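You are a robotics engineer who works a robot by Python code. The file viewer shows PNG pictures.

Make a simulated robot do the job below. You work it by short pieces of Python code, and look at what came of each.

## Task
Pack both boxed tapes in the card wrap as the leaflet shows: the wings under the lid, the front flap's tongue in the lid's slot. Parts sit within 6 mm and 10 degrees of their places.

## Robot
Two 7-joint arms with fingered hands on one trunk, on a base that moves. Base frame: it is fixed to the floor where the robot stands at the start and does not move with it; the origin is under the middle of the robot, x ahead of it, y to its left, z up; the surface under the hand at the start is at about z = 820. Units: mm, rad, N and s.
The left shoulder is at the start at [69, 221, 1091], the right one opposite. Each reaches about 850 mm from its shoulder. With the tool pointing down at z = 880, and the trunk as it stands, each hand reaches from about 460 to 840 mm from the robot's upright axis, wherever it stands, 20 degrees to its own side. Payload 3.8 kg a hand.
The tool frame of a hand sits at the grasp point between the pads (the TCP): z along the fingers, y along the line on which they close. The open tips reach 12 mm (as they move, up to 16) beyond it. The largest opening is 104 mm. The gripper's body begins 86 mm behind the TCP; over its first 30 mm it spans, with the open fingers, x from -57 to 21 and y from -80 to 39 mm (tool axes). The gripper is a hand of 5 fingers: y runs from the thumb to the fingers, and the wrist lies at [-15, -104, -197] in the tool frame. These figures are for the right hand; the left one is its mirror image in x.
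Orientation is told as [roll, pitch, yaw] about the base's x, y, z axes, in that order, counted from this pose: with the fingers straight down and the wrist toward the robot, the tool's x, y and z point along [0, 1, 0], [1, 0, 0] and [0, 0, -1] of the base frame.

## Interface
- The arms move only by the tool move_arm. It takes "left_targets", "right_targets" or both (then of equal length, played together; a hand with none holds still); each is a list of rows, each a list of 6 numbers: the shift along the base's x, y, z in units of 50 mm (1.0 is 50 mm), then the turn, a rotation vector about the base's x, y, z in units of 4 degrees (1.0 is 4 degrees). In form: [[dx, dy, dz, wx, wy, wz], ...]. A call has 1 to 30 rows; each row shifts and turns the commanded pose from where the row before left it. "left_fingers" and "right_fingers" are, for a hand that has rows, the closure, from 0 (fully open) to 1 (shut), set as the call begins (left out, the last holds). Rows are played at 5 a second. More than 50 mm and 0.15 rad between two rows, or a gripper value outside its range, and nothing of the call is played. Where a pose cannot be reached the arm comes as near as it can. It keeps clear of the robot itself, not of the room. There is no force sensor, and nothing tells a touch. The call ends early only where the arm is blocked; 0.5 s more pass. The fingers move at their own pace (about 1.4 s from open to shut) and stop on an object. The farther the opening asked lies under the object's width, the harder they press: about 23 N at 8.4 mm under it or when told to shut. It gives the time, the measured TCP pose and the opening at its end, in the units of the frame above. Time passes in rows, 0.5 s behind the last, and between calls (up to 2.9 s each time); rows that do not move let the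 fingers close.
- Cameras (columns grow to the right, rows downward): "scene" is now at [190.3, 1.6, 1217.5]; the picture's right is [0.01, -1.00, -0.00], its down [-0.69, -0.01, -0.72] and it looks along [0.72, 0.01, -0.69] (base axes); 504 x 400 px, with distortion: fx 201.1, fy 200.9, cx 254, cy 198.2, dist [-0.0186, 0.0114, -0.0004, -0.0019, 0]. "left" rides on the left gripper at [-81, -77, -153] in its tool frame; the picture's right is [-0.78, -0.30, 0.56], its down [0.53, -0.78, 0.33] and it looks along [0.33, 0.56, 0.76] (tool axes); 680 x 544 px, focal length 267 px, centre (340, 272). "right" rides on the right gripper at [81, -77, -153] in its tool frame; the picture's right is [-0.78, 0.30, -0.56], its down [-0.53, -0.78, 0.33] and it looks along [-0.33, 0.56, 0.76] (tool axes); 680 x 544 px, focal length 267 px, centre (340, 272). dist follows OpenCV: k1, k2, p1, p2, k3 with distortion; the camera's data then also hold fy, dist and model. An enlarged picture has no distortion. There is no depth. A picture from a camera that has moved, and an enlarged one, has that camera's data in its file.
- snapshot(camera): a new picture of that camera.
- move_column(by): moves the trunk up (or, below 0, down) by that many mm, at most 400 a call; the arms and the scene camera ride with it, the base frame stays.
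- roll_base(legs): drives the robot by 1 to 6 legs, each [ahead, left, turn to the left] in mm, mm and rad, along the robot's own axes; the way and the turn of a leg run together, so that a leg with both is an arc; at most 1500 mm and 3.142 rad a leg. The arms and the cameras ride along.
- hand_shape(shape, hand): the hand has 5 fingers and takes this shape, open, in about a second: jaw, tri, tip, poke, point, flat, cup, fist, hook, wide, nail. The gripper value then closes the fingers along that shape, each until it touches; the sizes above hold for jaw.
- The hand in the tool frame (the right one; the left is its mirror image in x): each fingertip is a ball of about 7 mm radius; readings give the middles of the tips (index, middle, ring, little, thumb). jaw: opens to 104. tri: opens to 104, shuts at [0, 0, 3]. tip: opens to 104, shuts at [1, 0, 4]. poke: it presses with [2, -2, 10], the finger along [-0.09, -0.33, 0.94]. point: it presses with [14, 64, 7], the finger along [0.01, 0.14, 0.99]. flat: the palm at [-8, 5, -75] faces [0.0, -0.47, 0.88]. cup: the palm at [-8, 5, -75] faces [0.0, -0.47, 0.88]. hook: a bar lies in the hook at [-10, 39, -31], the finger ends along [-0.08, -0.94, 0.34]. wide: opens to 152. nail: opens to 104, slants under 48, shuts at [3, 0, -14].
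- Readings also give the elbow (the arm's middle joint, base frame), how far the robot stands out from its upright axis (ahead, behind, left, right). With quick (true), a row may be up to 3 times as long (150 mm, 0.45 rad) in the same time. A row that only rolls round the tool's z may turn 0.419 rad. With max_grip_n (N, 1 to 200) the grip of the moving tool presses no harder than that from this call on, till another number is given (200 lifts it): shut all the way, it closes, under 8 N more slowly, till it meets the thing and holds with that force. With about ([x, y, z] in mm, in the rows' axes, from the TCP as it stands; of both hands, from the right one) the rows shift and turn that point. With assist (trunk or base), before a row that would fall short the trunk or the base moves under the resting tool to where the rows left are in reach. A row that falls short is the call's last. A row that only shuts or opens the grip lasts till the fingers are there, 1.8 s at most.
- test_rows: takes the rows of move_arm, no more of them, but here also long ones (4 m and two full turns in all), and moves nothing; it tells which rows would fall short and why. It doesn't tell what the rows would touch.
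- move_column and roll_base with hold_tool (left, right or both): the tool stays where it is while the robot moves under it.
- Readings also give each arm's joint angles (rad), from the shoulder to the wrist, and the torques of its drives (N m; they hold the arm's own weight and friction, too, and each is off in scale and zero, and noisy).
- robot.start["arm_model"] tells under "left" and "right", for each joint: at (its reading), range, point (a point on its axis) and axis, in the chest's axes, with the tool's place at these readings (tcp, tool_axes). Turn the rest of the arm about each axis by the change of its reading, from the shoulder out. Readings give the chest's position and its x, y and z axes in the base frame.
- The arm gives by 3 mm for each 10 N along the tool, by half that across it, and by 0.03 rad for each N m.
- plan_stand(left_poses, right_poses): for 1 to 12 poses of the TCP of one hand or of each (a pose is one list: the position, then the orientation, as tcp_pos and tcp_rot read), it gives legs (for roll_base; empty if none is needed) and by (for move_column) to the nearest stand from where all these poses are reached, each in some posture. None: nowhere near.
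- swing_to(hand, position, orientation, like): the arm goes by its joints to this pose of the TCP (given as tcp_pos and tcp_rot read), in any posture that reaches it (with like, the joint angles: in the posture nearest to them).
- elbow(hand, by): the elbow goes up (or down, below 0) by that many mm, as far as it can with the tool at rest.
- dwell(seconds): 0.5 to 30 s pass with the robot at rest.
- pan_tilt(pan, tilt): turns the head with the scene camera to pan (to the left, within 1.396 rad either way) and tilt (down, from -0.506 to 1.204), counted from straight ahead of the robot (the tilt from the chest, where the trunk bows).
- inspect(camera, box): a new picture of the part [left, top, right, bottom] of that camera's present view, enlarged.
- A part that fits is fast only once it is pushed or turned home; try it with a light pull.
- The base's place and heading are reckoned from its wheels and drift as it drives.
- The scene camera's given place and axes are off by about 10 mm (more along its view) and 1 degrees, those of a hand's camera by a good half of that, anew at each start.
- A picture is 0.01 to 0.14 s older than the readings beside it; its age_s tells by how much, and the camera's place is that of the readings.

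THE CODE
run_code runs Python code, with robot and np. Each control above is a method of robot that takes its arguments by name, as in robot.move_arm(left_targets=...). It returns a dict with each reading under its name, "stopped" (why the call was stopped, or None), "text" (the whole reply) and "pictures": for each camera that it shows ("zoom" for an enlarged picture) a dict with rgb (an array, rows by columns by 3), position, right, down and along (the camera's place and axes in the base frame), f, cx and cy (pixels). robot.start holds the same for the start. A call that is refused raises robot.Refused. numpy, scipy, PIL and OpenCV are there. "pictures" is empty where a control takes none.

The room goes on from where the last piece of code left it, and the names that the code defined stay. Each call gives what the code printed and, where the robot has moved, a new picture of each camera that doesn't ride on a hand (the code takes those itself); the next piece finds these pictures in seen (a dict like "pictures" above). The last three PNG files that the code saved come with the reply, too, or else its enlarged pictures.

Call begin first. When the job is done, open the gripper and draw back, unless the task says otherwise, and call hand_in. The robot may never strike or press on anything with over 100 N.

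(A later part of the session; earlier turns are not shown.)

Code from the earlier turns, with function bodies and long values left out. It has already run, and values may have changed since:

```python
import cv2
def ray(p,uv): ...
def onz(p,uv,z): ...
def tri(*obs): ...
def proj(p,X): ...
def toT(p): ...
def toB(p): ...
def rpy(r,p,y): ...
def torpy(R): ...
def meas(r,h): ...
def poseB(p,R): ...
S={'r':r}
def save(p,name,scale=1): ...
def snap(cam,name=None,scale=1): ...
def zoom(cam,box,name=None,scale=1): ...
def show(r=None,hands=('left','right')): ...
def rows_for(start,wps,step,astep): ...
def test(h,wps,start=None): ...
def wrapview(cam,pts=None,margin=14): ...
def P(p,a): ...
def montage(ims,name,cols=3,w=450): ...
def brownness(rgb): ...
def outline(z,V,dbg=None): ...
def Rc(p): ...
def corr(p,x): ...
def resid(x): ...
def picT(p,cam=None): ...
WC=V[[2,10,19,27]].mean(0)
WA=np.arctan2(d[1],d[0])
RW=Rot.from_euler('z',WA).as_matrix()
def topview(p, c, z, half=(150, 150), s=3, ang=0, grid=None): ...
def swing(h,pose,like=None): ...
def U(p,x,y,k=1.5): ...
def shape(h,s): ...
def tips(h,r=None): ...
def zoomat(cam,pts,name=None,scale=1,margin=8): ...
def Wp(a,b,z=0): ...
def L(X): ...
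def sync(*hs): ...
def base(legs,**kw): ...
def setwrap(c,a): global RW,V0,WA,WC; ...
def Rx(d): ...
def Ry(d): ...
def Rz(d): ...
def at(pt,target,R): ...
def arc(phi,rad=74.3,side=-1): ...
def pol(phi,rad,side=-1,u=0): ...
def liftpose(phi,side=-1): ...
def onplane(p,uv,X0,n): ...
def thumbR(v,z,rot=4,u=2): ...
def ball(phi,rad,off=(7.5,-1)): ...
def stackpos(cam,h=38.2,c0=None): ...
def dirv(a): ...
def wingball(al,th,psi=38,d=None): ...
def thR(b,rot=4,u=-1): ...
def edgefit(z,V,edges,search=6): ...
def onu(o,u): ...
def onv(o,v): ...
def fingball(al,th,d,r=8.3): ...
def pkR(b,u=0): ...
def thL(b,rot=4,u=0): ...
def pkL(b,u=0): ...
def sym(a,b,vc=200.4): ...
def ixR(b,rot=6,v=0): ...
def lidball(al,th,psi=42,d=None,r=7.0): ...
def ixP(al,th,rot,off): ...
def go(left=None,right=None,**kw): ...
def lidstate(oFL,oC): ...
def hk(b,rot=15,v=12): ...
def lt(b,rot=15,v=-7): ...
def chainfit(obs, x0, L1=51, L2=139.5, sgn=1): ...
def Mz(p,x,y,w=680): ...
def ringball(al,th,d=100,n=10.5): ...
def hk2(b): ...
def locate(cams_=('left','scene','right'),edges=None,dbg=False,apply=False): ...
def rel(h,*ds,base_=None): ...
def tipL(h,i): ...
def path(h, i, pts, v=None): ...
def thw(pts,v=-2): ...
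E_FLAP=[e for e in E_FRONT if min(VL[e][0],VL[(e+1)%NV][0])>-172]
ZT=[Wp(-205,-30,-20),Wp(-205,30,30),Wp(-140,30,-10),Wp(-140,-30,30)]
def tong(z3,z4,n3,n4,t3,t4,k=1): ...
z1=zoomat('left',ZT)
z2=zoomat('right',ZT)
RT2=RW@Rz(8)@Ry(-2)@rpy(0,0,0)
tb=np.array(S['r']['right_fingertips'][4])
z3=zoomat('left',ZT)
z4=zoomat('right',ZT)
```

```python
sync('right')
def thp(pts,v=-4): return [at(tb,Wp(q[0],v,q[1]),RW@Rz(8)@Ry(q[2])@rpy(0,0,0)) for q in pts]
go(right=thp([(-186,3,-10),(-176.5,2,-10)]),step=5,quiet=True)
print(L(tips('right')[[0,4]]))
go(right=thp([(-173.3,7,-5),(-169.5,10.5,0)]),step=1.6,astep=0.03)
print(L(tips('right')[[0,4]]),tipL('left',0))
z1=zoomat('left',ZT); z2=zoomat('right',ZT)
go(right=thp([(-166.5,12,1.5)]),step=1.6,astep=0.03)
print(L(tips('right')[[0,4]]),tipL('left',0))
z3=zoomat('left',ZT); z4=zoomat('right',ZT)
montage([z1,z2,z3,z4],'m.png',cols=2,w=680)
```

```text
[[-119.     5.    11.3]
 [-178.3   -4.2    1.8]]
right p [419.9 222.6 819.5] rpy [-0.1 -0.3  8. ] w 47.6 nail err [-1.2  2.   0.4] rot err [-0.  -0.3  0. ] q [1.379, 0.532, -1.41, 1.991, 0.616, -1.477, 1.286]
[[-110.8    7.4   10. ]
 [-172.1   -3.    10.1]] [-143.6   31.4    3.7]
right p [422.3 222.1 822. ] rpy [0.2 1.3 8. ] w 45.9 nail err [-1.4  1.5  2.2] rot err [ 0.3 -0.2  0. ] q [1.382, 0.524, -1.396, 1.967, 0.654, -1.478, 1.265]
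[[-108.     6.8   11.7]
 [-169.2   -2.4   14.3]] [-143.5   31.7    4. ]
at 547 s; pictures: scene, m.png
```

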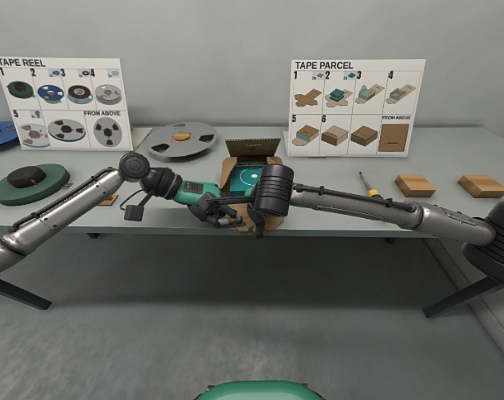

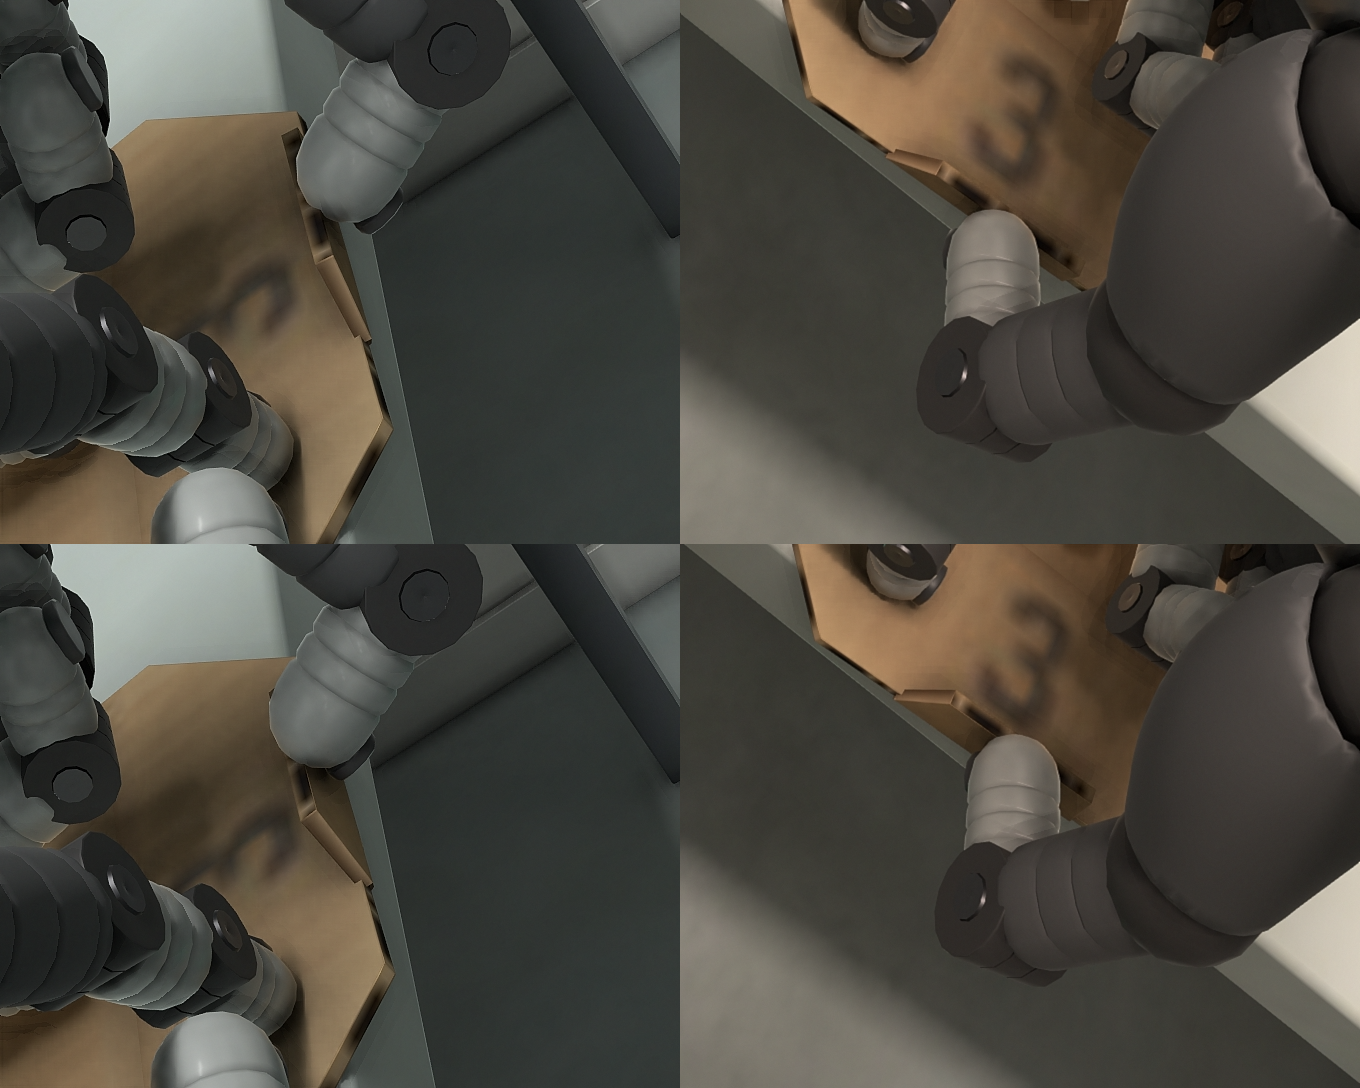

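```python
tong(z1,z2,(361,337),(212,150),(314,262),(264,160))
tong(z3,z4,(360,337),(220,147),(301,273),(277,147))
go(right=thp([(-164.5,10.5,1.5),(-162.5,10,1.5)]),step=1.3,astep=0.03)
print(L(tips('right')[[0,4]]),tipL('left',0))
z3=zoomat('left',ZT); z4=zoomat('right',ZT)
montage([z3,z4],'m.png',cols=2,w=680)
```

```text
notch [-163.5   19.8   -1.2] tip [-164.3   14.8   10.3] [0.1 0.1] [0.2 0.2] phi 86.1 len 11.6
notch [-162.9   20.2   -0.8] tip [-161.2   15.    10.3] [0.4 0.4] [0.4 0.4] phi 99.0 len 11.2
right p [425.6 222.4 820.6] rpy [0.3 1.3 8. ] w 47.1 nail err [-2.1  1.9  2.8] rot err [ 0.4 -0.1  0.1] q [1.382, 0.522, -1.393, 1.953, 0.66, -1.47, 1.255]
[[-104.7    7.1   10.3]
 [-166.4   -1.7   12.2]] [-143.8   31.6    3.6]
at 548 s; pictures: scene, m.png
```

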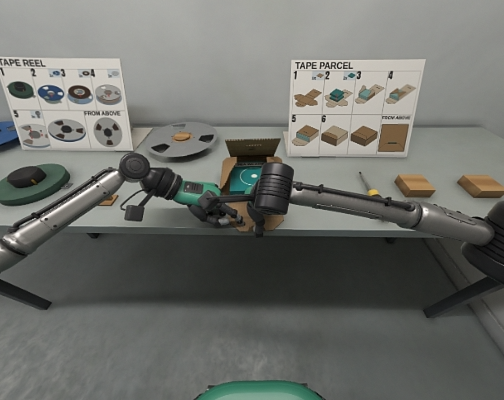

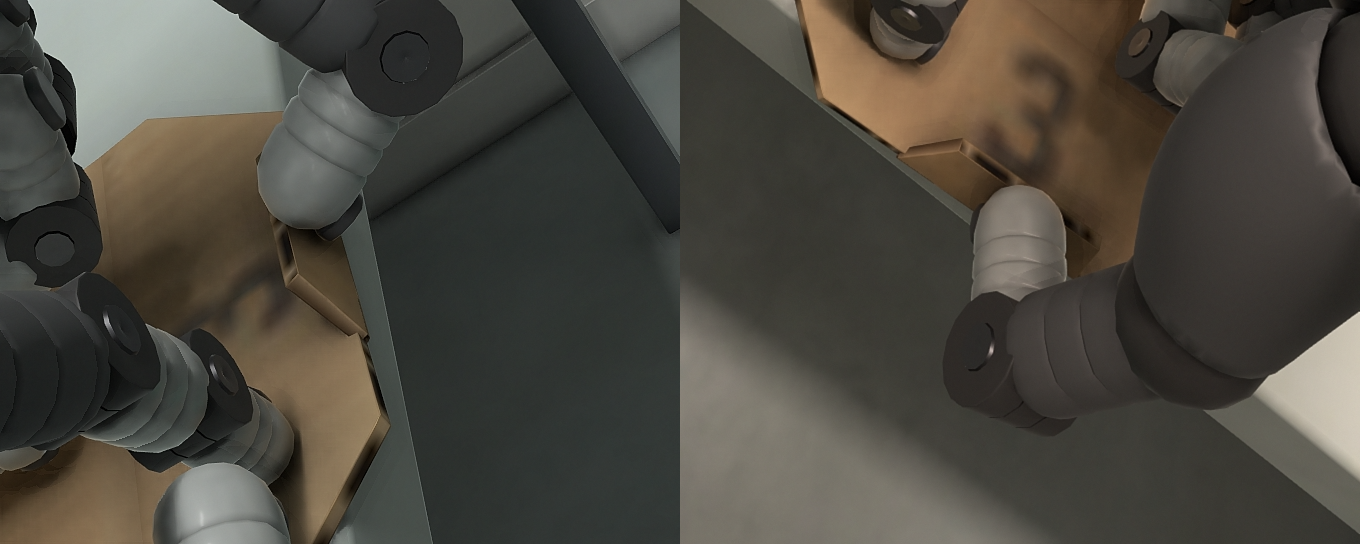

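```python
tong(z3,z4,(352,333),(226,149),(285,285),(286,139))
go(right=thp([(-160.3,10.5,1.5)]),step=1.2,astep=0.03)
print(L(tips('right')[[0,4]]),tipL('left',0))
z3=zoomat('left',ZT); z4=zoomat('right',ZT)
montage([z3,z4],'m.png',cols=2,w=680)
```

```text
notch [-162.7   19.8    0. ] tip [-158.4   14.4    9.5] [0. 0.] [0. 0.] phi 114.7 len 10.4
right p [426.7 222.2 821.5] rpy [0.2 1.4 8. ] w 47.1 nail err [-3.2  1.6  3.2] rot err [ 0.2 -0.   0.1] q [1.384, 0.518, -1.391, 1.946, 0.661, -1.468, 1.251]
[[-103.6    6.9   11.1]
 [-165.3   -2.    13.2]] [-143.8   31.7    4.2]
at 549 s; pictures: scene, m.png
```

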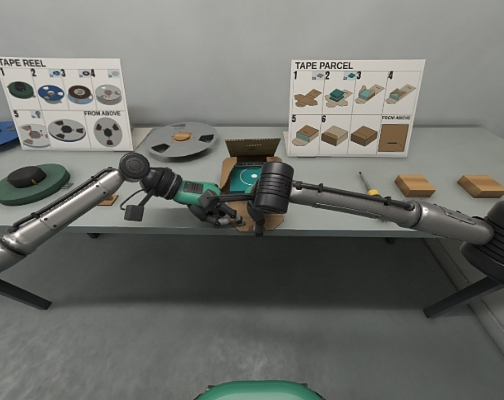

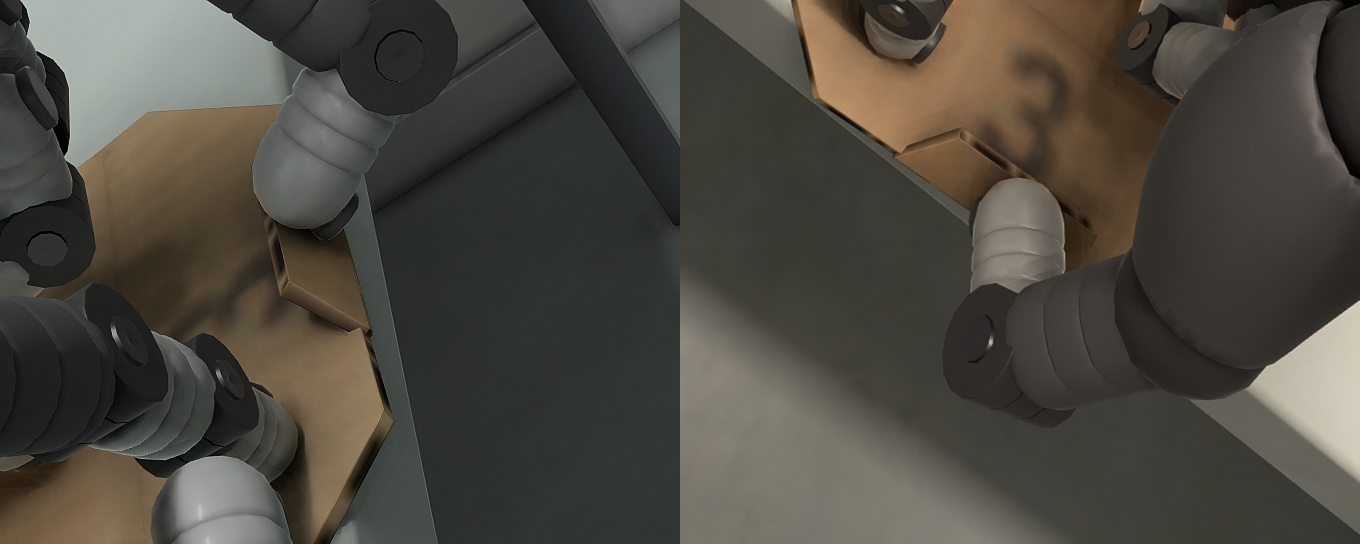

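```python
tong(z3,z4,(349,331),(225,150),(279,295),(283,128))
go(right=thp([(-165,12,1.5),(-170,12,0),(-175,12,-1)]),step=1.2,astep=0.03,quiet=True)
go(right=thp([(-192,14,-3)]),step=6,quiet=True)
z3=zoomat('left',ZT); z4=zoomat('right',ZT)
montage([z3,z4],'m.png',cols=2,w=680)
```

```text
notch [-163.1   20.4    1.2] tip [-157.3   16.2   10. ] [0.1 0.1] [0.2 0.2] phi 123.1 len 10.6
at 553 s; pictures: scene, m.png
```

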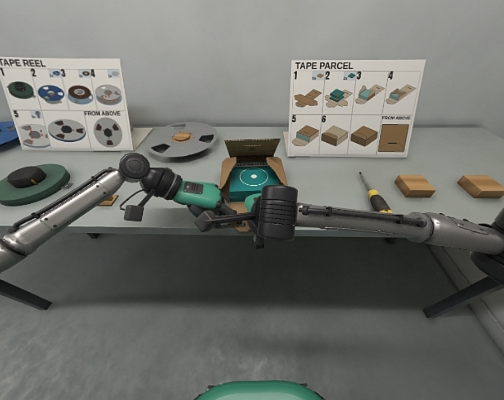

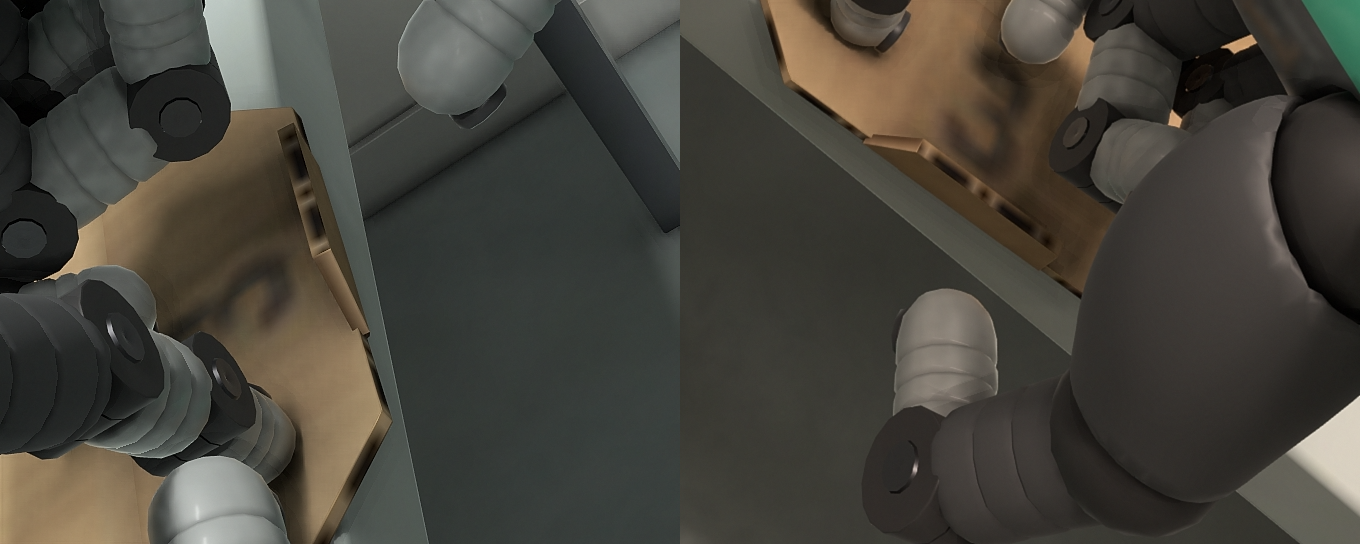

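```python
tong(z3,z4,(353,330),(193,136),(313,259),(243,139))
# outer face
tong(z3,z4,(370,332),(185,144),(330,251),(235,150))
```

```text
notch [-164.1   21.8    1.5] tip [-165.3   17.5   12.3] [0.7 0.7] [0.6 0.6] phi 83.7 len 10.9
notch [-165.6   21.9   -0.2] tip [-168.    17.8   12.2] [0.5 0.5] [0.6 0.6] phi 79.2 len 12.6
at 553 s; pictures: none, as the robot has not moved
```

```python
go(right=thp([(-177,11,0)]),step=5,quiet=True)
go(right=thp([(-170,11.5,1),(-165,11.5,1.5),(-160.5,10.5,1.5),(-157,9,1.5)]),step=1.5,astep=0.03)
print(L(tips('right')[[0,4]]),tipL('left',0))
z3=zoomat('left',ZT); z4=zoomat('right',ZT)
montage([z3,z4],'m.png',cols=2,w=680)
```

```text
right p [429.7 222.2 819.8] rpy [0.  1.  8.2] w 46.6 nail err [-3.4  1.7  3. ] rot err [ 0.1 -0.5  0.3] q [1.381, 0.515, -1.393, 1.934, 0.654, -1.461, 1.244]
[[-100.6    7.1    9.6]
 [-162.3   -2.    11.2]] [-142.3   31.9    3.2]
at 558 s; pictures: scene, m.png
```

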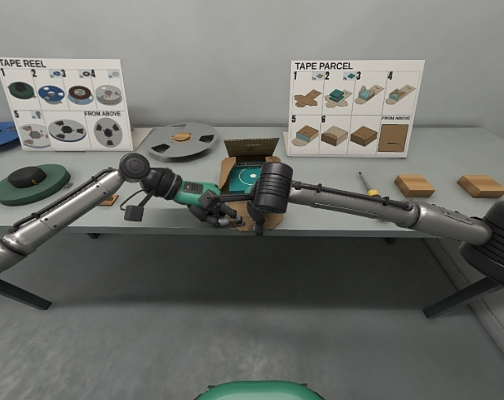

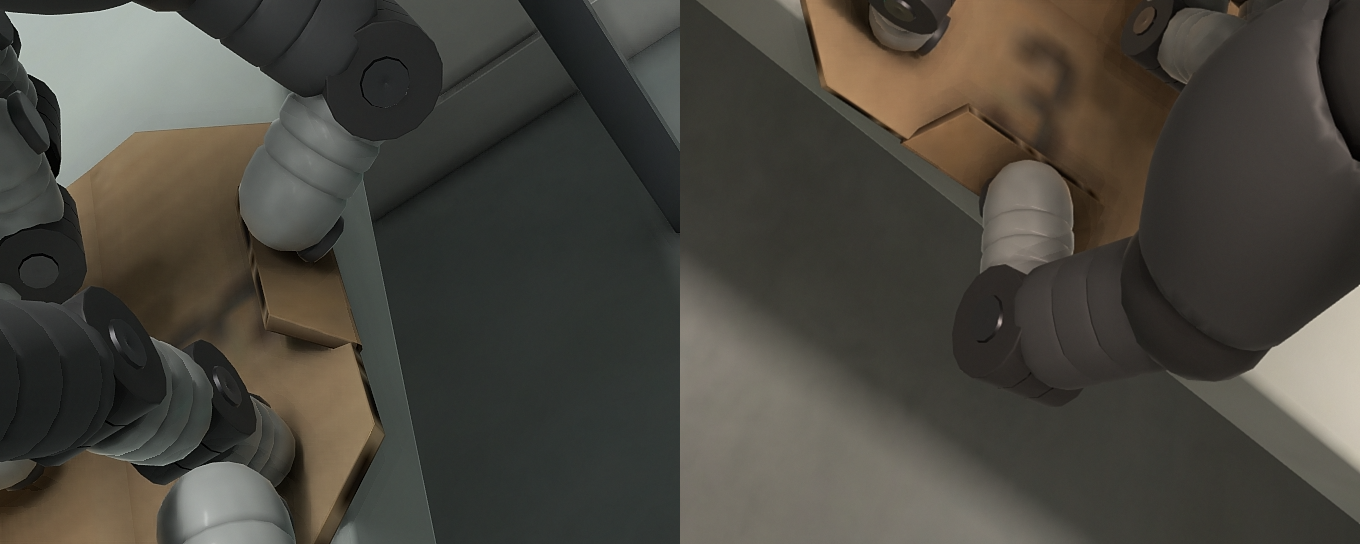

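```python
tong(z3,z4,(360,344),(222,143),(269,315),(290,111))
go(right=thp([(-161,12,1.5),(-165,13,1.5),(-170,13,0),(-175,13,-1)]),step=1.2,astep=0.03,quiet=True)
go(right=thp([(-192,14,-3)]),step=6,quiet=True)
z3=zoomat('left',ZT); z4=zoomat('right',ZT)
montage([z3,z4],'m.png',cols=2,w=680)
```

```text
notch [-162.    20.2   -2.2] tip [-153.3   15.3    7.2] [0.5 0.5] [0.5 0.5] phi 132.9 len 12.8
at 563 s; pictures: scene, m.png
```

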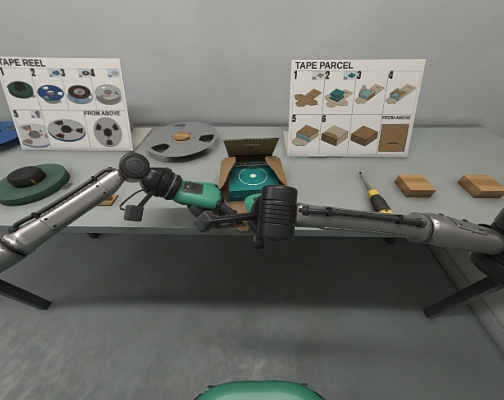

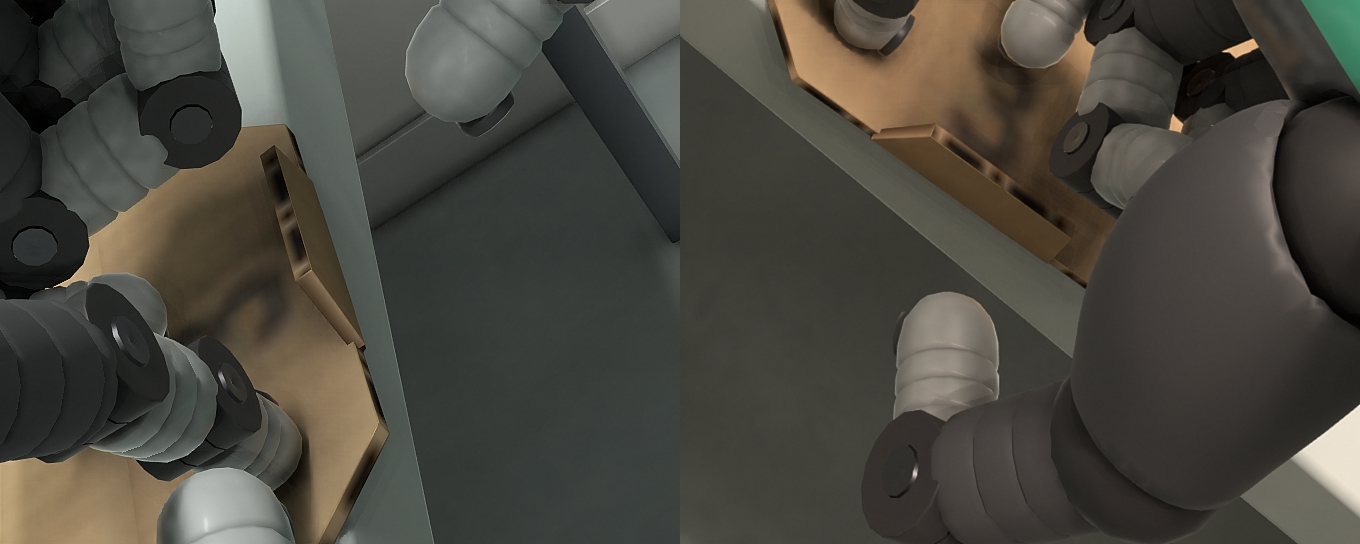

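```python
tong(z3,z4,(347,343),(200,130),(295,281),(257,124))
tong(z3,z4,(363,345),(193,138),(311,270),(251,136))
go(left=rel('left',[0,0,10]),step=2.5,quiet=True)
go(right=thp([(-195,40,-10),(-225,35,-26)],v=-25),left=rel('left',[0,10,20],[10,30,20]),quiet=True)
sync()
setwrap(WC+np.array([5,1,0]),np.radians(1.5))
c,a=locate(('scene','right','left'),edges=[10,11,17,18],apply=True,dbg=True)
a=snap('left','l.png',1.5)
```

```text
notch [-161.8   20.6    0.1] tip [-160.5   15.7   10.5] [0.3 0.3] [0.1 0.1] phi 96.7 len 10.5
notch [-163.1   20.5   -1.7] tip [-163.4   15.7   10.7] [0.1 0.1] [0.1 0.1] phi 88.8 len 12.3
wrap [565.9 229.5 822.9] 3.15 med 0.32 [2, 3, 2] maxcorr 1.1
at 566 s; pictures: scene, a.png, l.png
```

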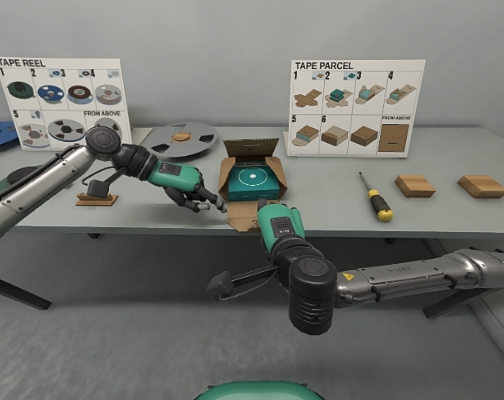

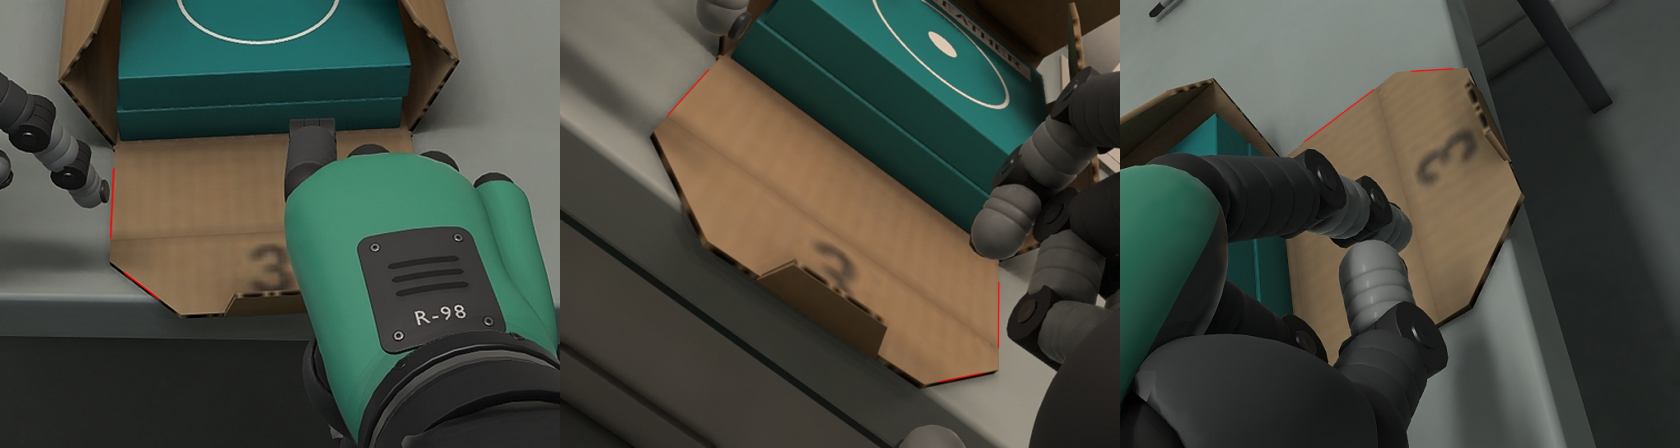

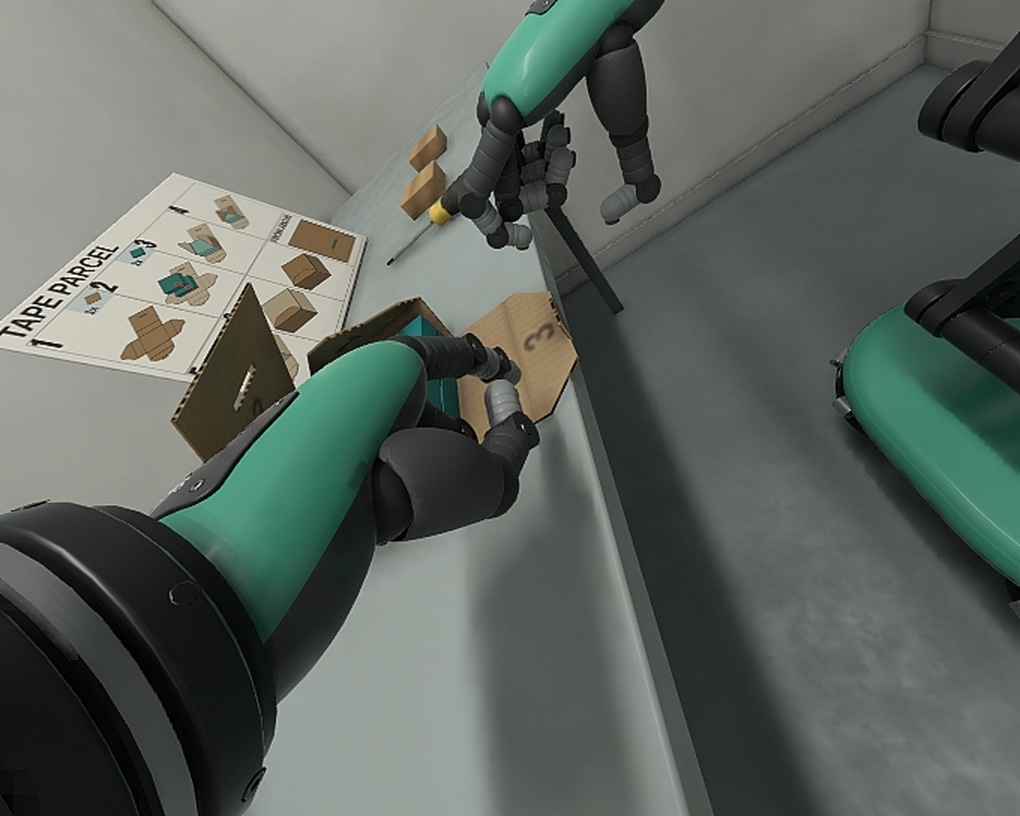

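```python
RP=RW@Rz(28)@Rx(-8)@rpy(0,0,-90)
PT_L=np.array(S['r']['left_fingertips'][0])
go(left=[at(PT_L,Wp(-108,66,45),RP),at(PT_L,Wp(-102,59,14),RP)],step=12,quiet=True); sync('left')
t=tipL('left',0); print(L(tips('left')))
go(left=rel('left',np.array([-102,58,0.5])-t),step=4)
print(tipL('left',0))
def thp(pts,v=14,yaw=5): return [at(tb,Wp(q[0],v,q[1]),RW@Rz(yaw)@Ry(q[2])@rpy(0,0,0)) for q in pts]
go(right=thp([(-192,25,-28),(-186,5,-28)]),step=12,quiet=True); sync('right')
go(right=thp([(-183,-12,-28),(-170,-12,-28)]),step=6)
print(L(tips('right')[[0,4]]))
ZF=[Wp(-190,-70,-20),Wp(-190,70,50),Wp(-90,70,-10),Wp(-90,-70,50)]
z3=zoomat('left',ZF); z4=zoomat('right',ZF); montage([z3,z4],'m.png',cols=2,w=680)
a=snap('scene','s.png',2)
```

```text
[[ -99.3   58.1   14.1]
 [-114.2  136.4   62.6]
 [-102.5  146.3   65.5]
 [ -92.6  152.2   70.1]
 [-119.1   86.8   37. ]]
left p [440.4 343.9 817.2] rpy [  0.2  -8.7 -58.6] w 0.0 point err [-0.5  2.1  2.4] rot err [-0.7 -0.3  0.1] q [0.96, 0.988, -0.89, 1.918, 1.408, -0.902, -0.346]
[-99.6  58.4   5.4]
right p [428.6 237.5 811.2] rpy [  0.2 -28.    8.3] w 46.3 nail err [-0.2 -1.  -1.1] rot err [0.2 0.  0.2] q [1.293, 0.545, -1.634, 2.1, -0.08, -1.435, 1.573]
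[[-116.4   18.6   14.5]
 [-171.5   13.1  -12. ]]
at 573 s; pictures: scene, m.png, s.png
```

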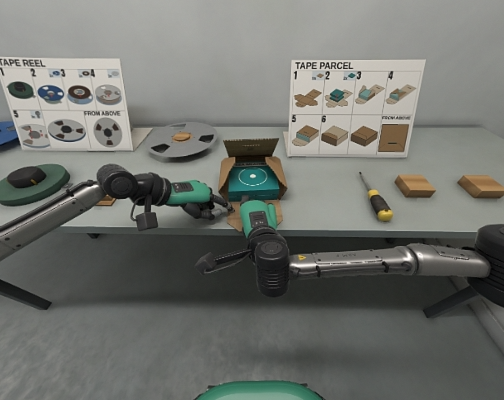

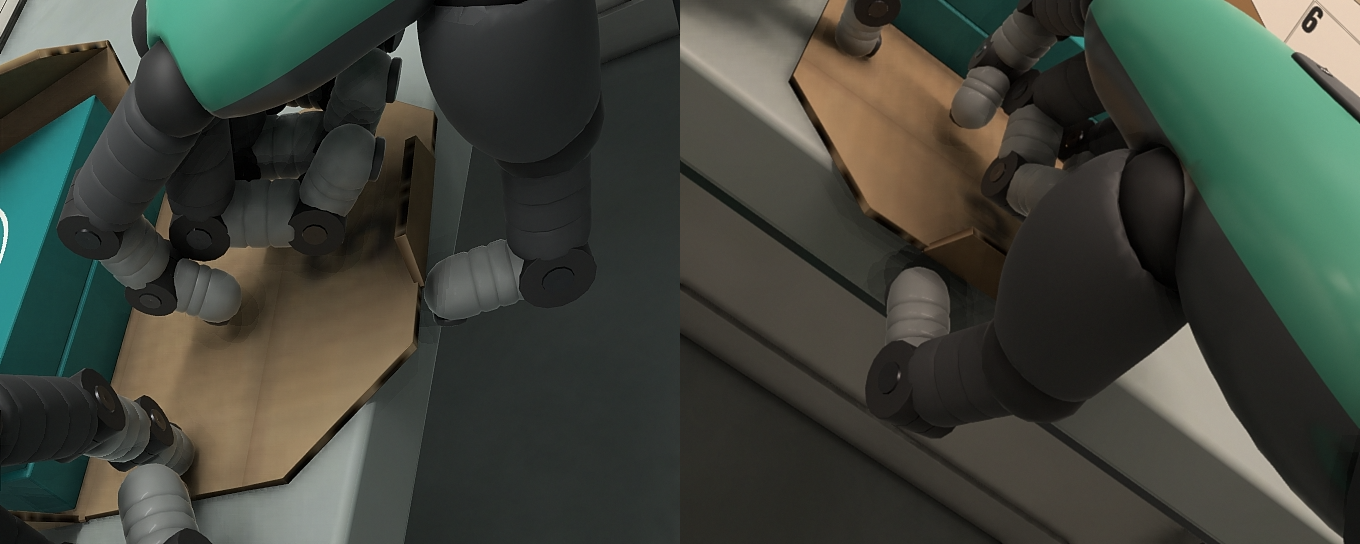

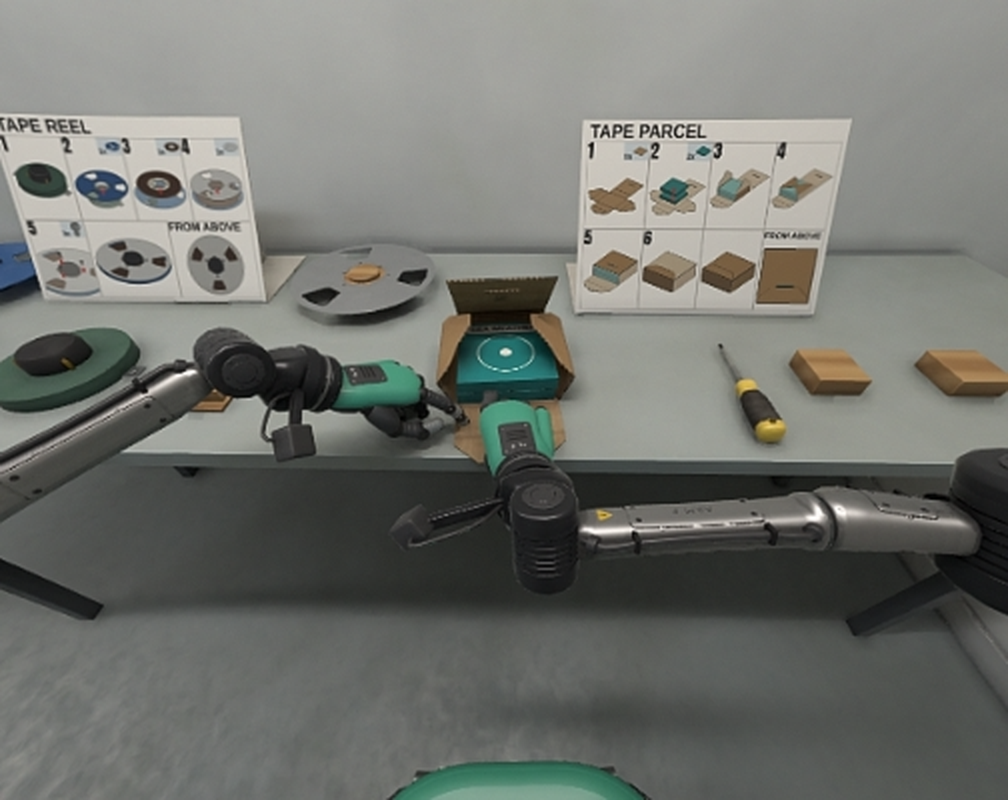

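```python
tb=np.array(S['r']['right_fingertips'][4]); sync('right')
def fb(phi,s,r=7.5,C=(-126,-1.2)):
    f=np.radians(phi); return (C[0]-s*np.cos(f)-r*np.sin(f),C[1]+s*np.sin(f)-r*np.cos(f))
pts=[(-168.5,-10,-28),(-168,-2,-28)]+[(*fb(f,s),-28) for f,s in [(20,38.5),(32,36.5),(45,35)]]
print(np.round(pts,1))
go(right=thp(pts,v=12),step=3)
print(L(tips('right')[[0,4]]),tipL('left',0))
z3=zoomat('left',ZF); z4=zoomat('right',ZF); montage([z3,z4],'m.png',cols=2,w=680)
```

```text
[[-168.5  -10.   -28. ]
 [-168.    -2.   -28. ]
 [-164.7    4.9  -28. ]
 [-160.9   11.8  -28. ]
 [-156.1   18.2  -28. ]]
right p [443.2 236.8 841.8] rpy [ -0.3 -28.    8.5] w 45.9 nail err [-0.9 -0.3  0.3] rot err [-0.2 -0.1  0.2] q [1.351, 0.546, -1.585, 2.107, 0.007, -1.44, 1.52]
[[-101.9   17.3   45.1]
 [-156.9   11.6   18.6]] [-101.5   59.     7.6]
at 576 s; pictures: scene, m.png
```

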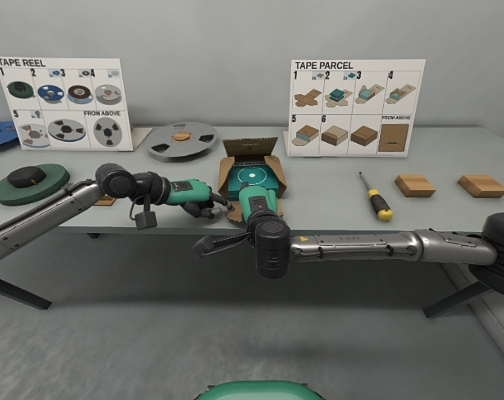

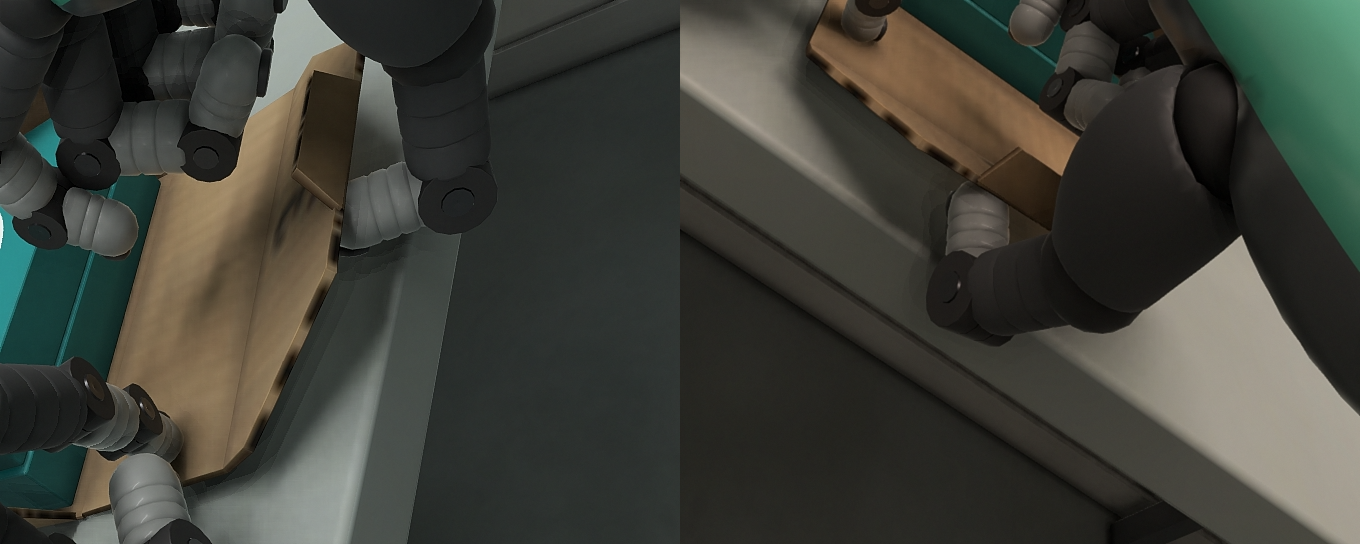

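```python
go(left=rel('left',[0,0,-1]),quiet=True)
pts=[(*fb(f,s,C=(-126,0.5)),p) for f,s,p in [(58,34,-27),(72,33.5,-25),(85,33.5,-23),(95,33.5,-22)]]
print(np.round(pts,1))
go(right=thp(pts,v=12),step=3,astep=0.03)
print(L(tips('right')[[0,4]]),tipL('left',0))
z3=zoomat('left',ZF); z4=zoomat('right',ZF); montage([z3,z4],'m.png',cols=2,w=680)
a=snap('left','l.png',1.5)
```

```text
[[-150.4   25.4  -27. ]
 [-143.5   30.   -25. ]
 [-136.4   33.2  -23. ]
 [-130.6   34.5  -22. ]]
right p [468.2 240.1 854.1] rpy [  0.1 -22.2   8.3] w 46.4 nail err [-1.3  1.6  0. ] rot err [ 0.1 -0.2  0.1] q [1.41, 0.522, -1.51, 2.012, 0.216, -1.388, 1.433]
[[ -74.3   19.4   55.2]
 [-131.4   13.2   32.2]] [-100.5   58.6    5.2]
at 579 s; pictures: scene, m.png, l.png
```

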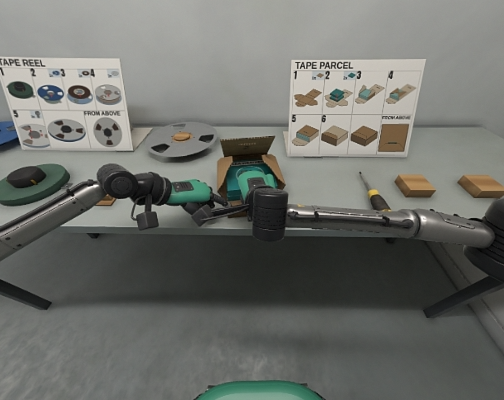

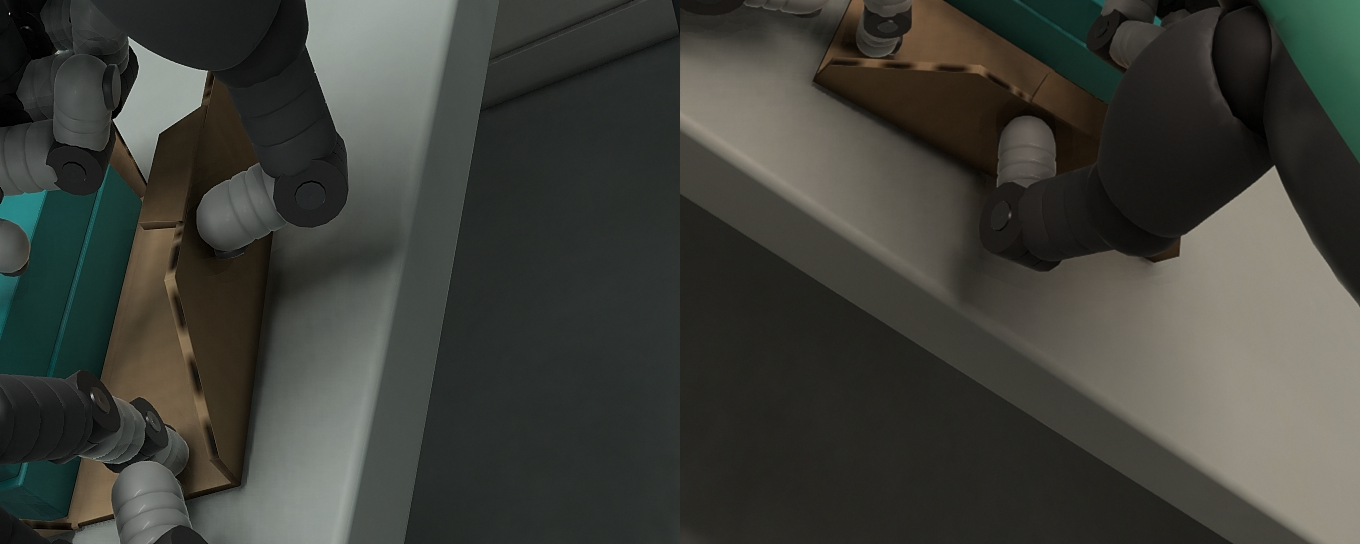

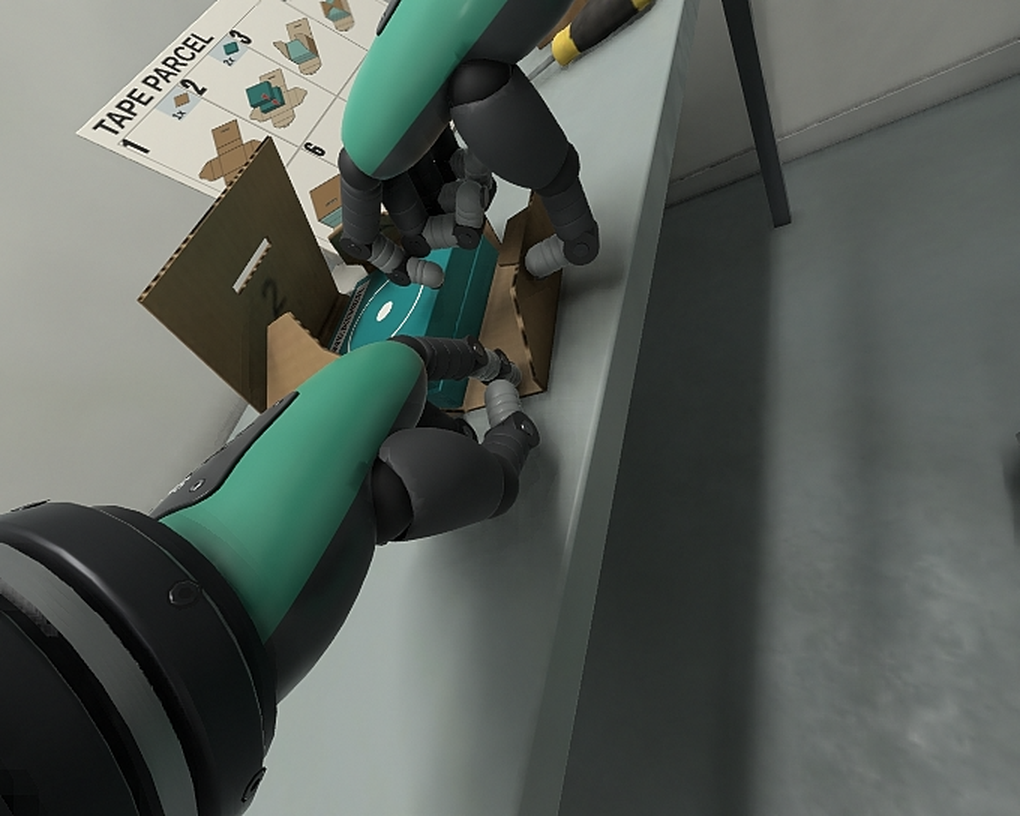

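```python
pts=[(*fb(f,s,C=(-125,-1)),p) for f,s,p in [(106,33.5,-22),(117,33.5,-23),(128,33.5,-25)]]
print(np.round(pts,1))
go(right=thp(pts,v=11),step=2.5,astep=0.03)
print(L(tips('right')[[0,4]]),tipL('left',0))
ZF=[Wp(-150,-70,-10),Wp(-150,75,50),Wp(-70,75,-10),Wp(-70,-70,50)]
z3=zoomat('left',ZF); z4=zoomat('right',ZF); montage([z3,z4],'m.png',cols=2,w=680)
```

```text
[[-123.    33.3  -22. ]
 [-116.5   32.3  -23. ]
 [-110.3   30.   -25. ]]
right p [487.4 240.4 854.5] rpy [ -0.1 -25.2   8.5] w 46.0 nail err [-2.5  1.7  3.1] rot err [-0.1 -0.2  0.3] q [1.401, 0.515, -1.513, 1.963, 0.154, -1.335, 1.436]
[[ -56.4   18.6   56.7]
 [-112.2   13.    31.3]] [-99.8  58.5   5.4]
at 581 s; pictures: scene, m.png
```

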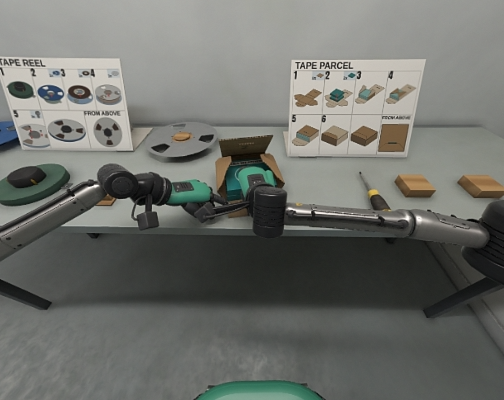

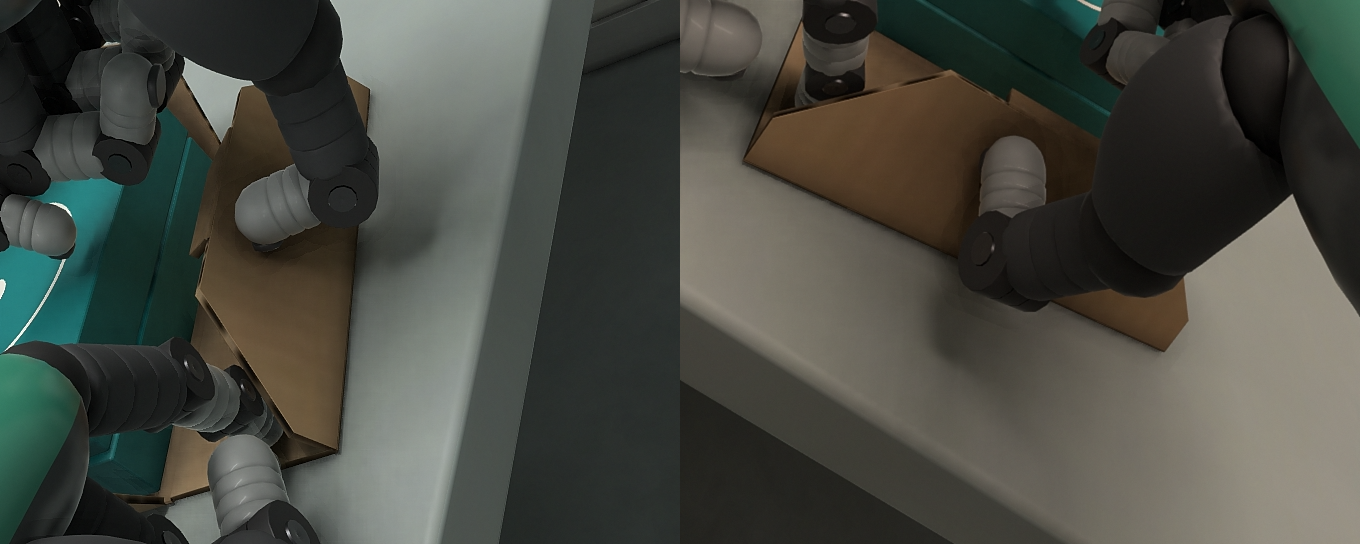

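```python
tong(z3,z4,(337,450),(66,161),(202,287),(272,72))
pts=[(*fb(f,s,C=(-125,-1)),p) for f,s,p in [(117,34,-23),(104,34,-22),(92,34,-22),(80,34,-22)]]
go(right=thp(pts,v=11),step=2.2,astep=0.03,quiet=True)
go(right=thp([(-160,35,-22)],v=11),step=6,quiet=True)
z3=zoomat('left',ZF); z4=zoomat('right',ZF); montage([z3,z4],'m.png',cols=2,w=680)
```

```text
notch [-124.4   66.6   -0.9] tip [-106.1   40.7   39.4] [0.2 0.2] [0. 0.] phi 114.4 len 44.3
at 586 s; pictures: scene, m.png
```

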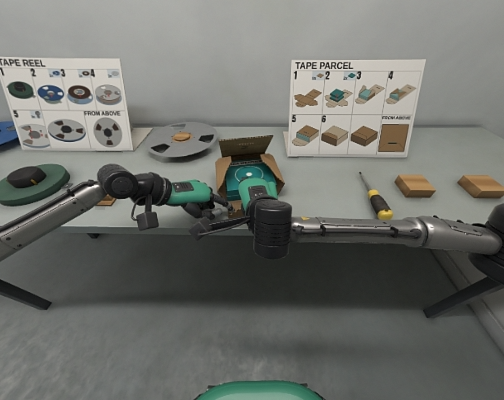

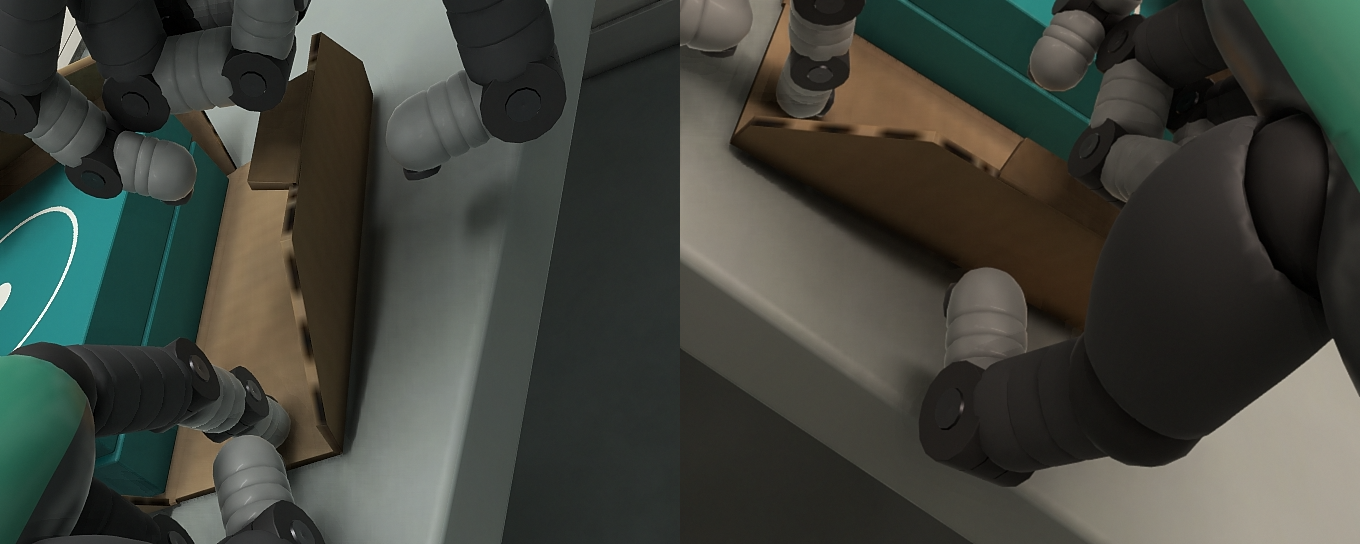

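```python
tong(z3,z4,(341,450),(51,141),(293,235),(253,140))
print(onv(U(z3,372,92,1),-71),onv(U(z3,321,33,1),-40),L(onz(*U(z3,372,92,1),WC[2]-1)),L(onz(*U(z3,341,450,1),WC[2]-1)))
print(L(onz(*U(z3,176,497,1),WC[2])),L(onz(*U(z3,228,176,1),WC[2])))
```

```text
notch [-128.    69.4    2.5] tip [-135.6   39.3   42.3] [0.1 0.1] [0.3 0.3] phi 79.3 len 40.5
[-110.5  -71.    -0.3] [-124.3  -40.    39.5] [-109.9  -72.2   -1. ] [-125.3   66.9   -1. ]
[-71.2  72.9   0. ] [-49.9 -63.4   0. ]
at 586 s; pictures: none, as the robot has not moved
```

```python
go(left=rel('left',[0,0,9]),step=2.2,quiet=True)
go(left=rel('left',[5,15,15],[0,35,20]),right=rel('right',[-5,0,25],[-25,-20,10]),quiet=True); sync()
A=Wp(-125.3,68,0);B=Wp(-110,-72,0); d=A-B; a=np.arctan2(-d[0],d[1]); m=(A+B)/2
setwrap(m+127*np.array([np.cos(a),np.sin(a),0]),a); print(WC,np.degrees(WA))
ZF=[Wp(-140,-80,-5),Wp(-140,80,50),Wp(-60,90,-5),Wp(-60,-90,50),Wp(-140,80,-5),Wp(-140,-80,50)]
z3=zoomat('left',ZF); z4=zoomat('right',ZF); z5=zoomat('scene',ZF)
def ov(z,pts,col=(255,0,0)):
    z=dict(z); im=z['rgb'].copy()
    for q in proj(z,pts): cv2.circle(im,(int(round(q[0]*16)),int(round(q[1]*16))),40,col,1,cv2.LINE_AA,4)
    z['rgb']=im; return z
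K=[Wp(-127,70.7,0),Wp(-127,-70.7,0),Wp(-70.7,70.7,0),Wp(-70.7,-70.7,0),Wp(-67,67,0),Wp(-67,-67,0)]
montage([ov(z,K) for z in (z3,z4,z5)],'m.png',cols=2,w=680)
```

```text
[573.8 241.8 822.9] 9.382242077331323
at 589 s; pictures: scene, m.png
```

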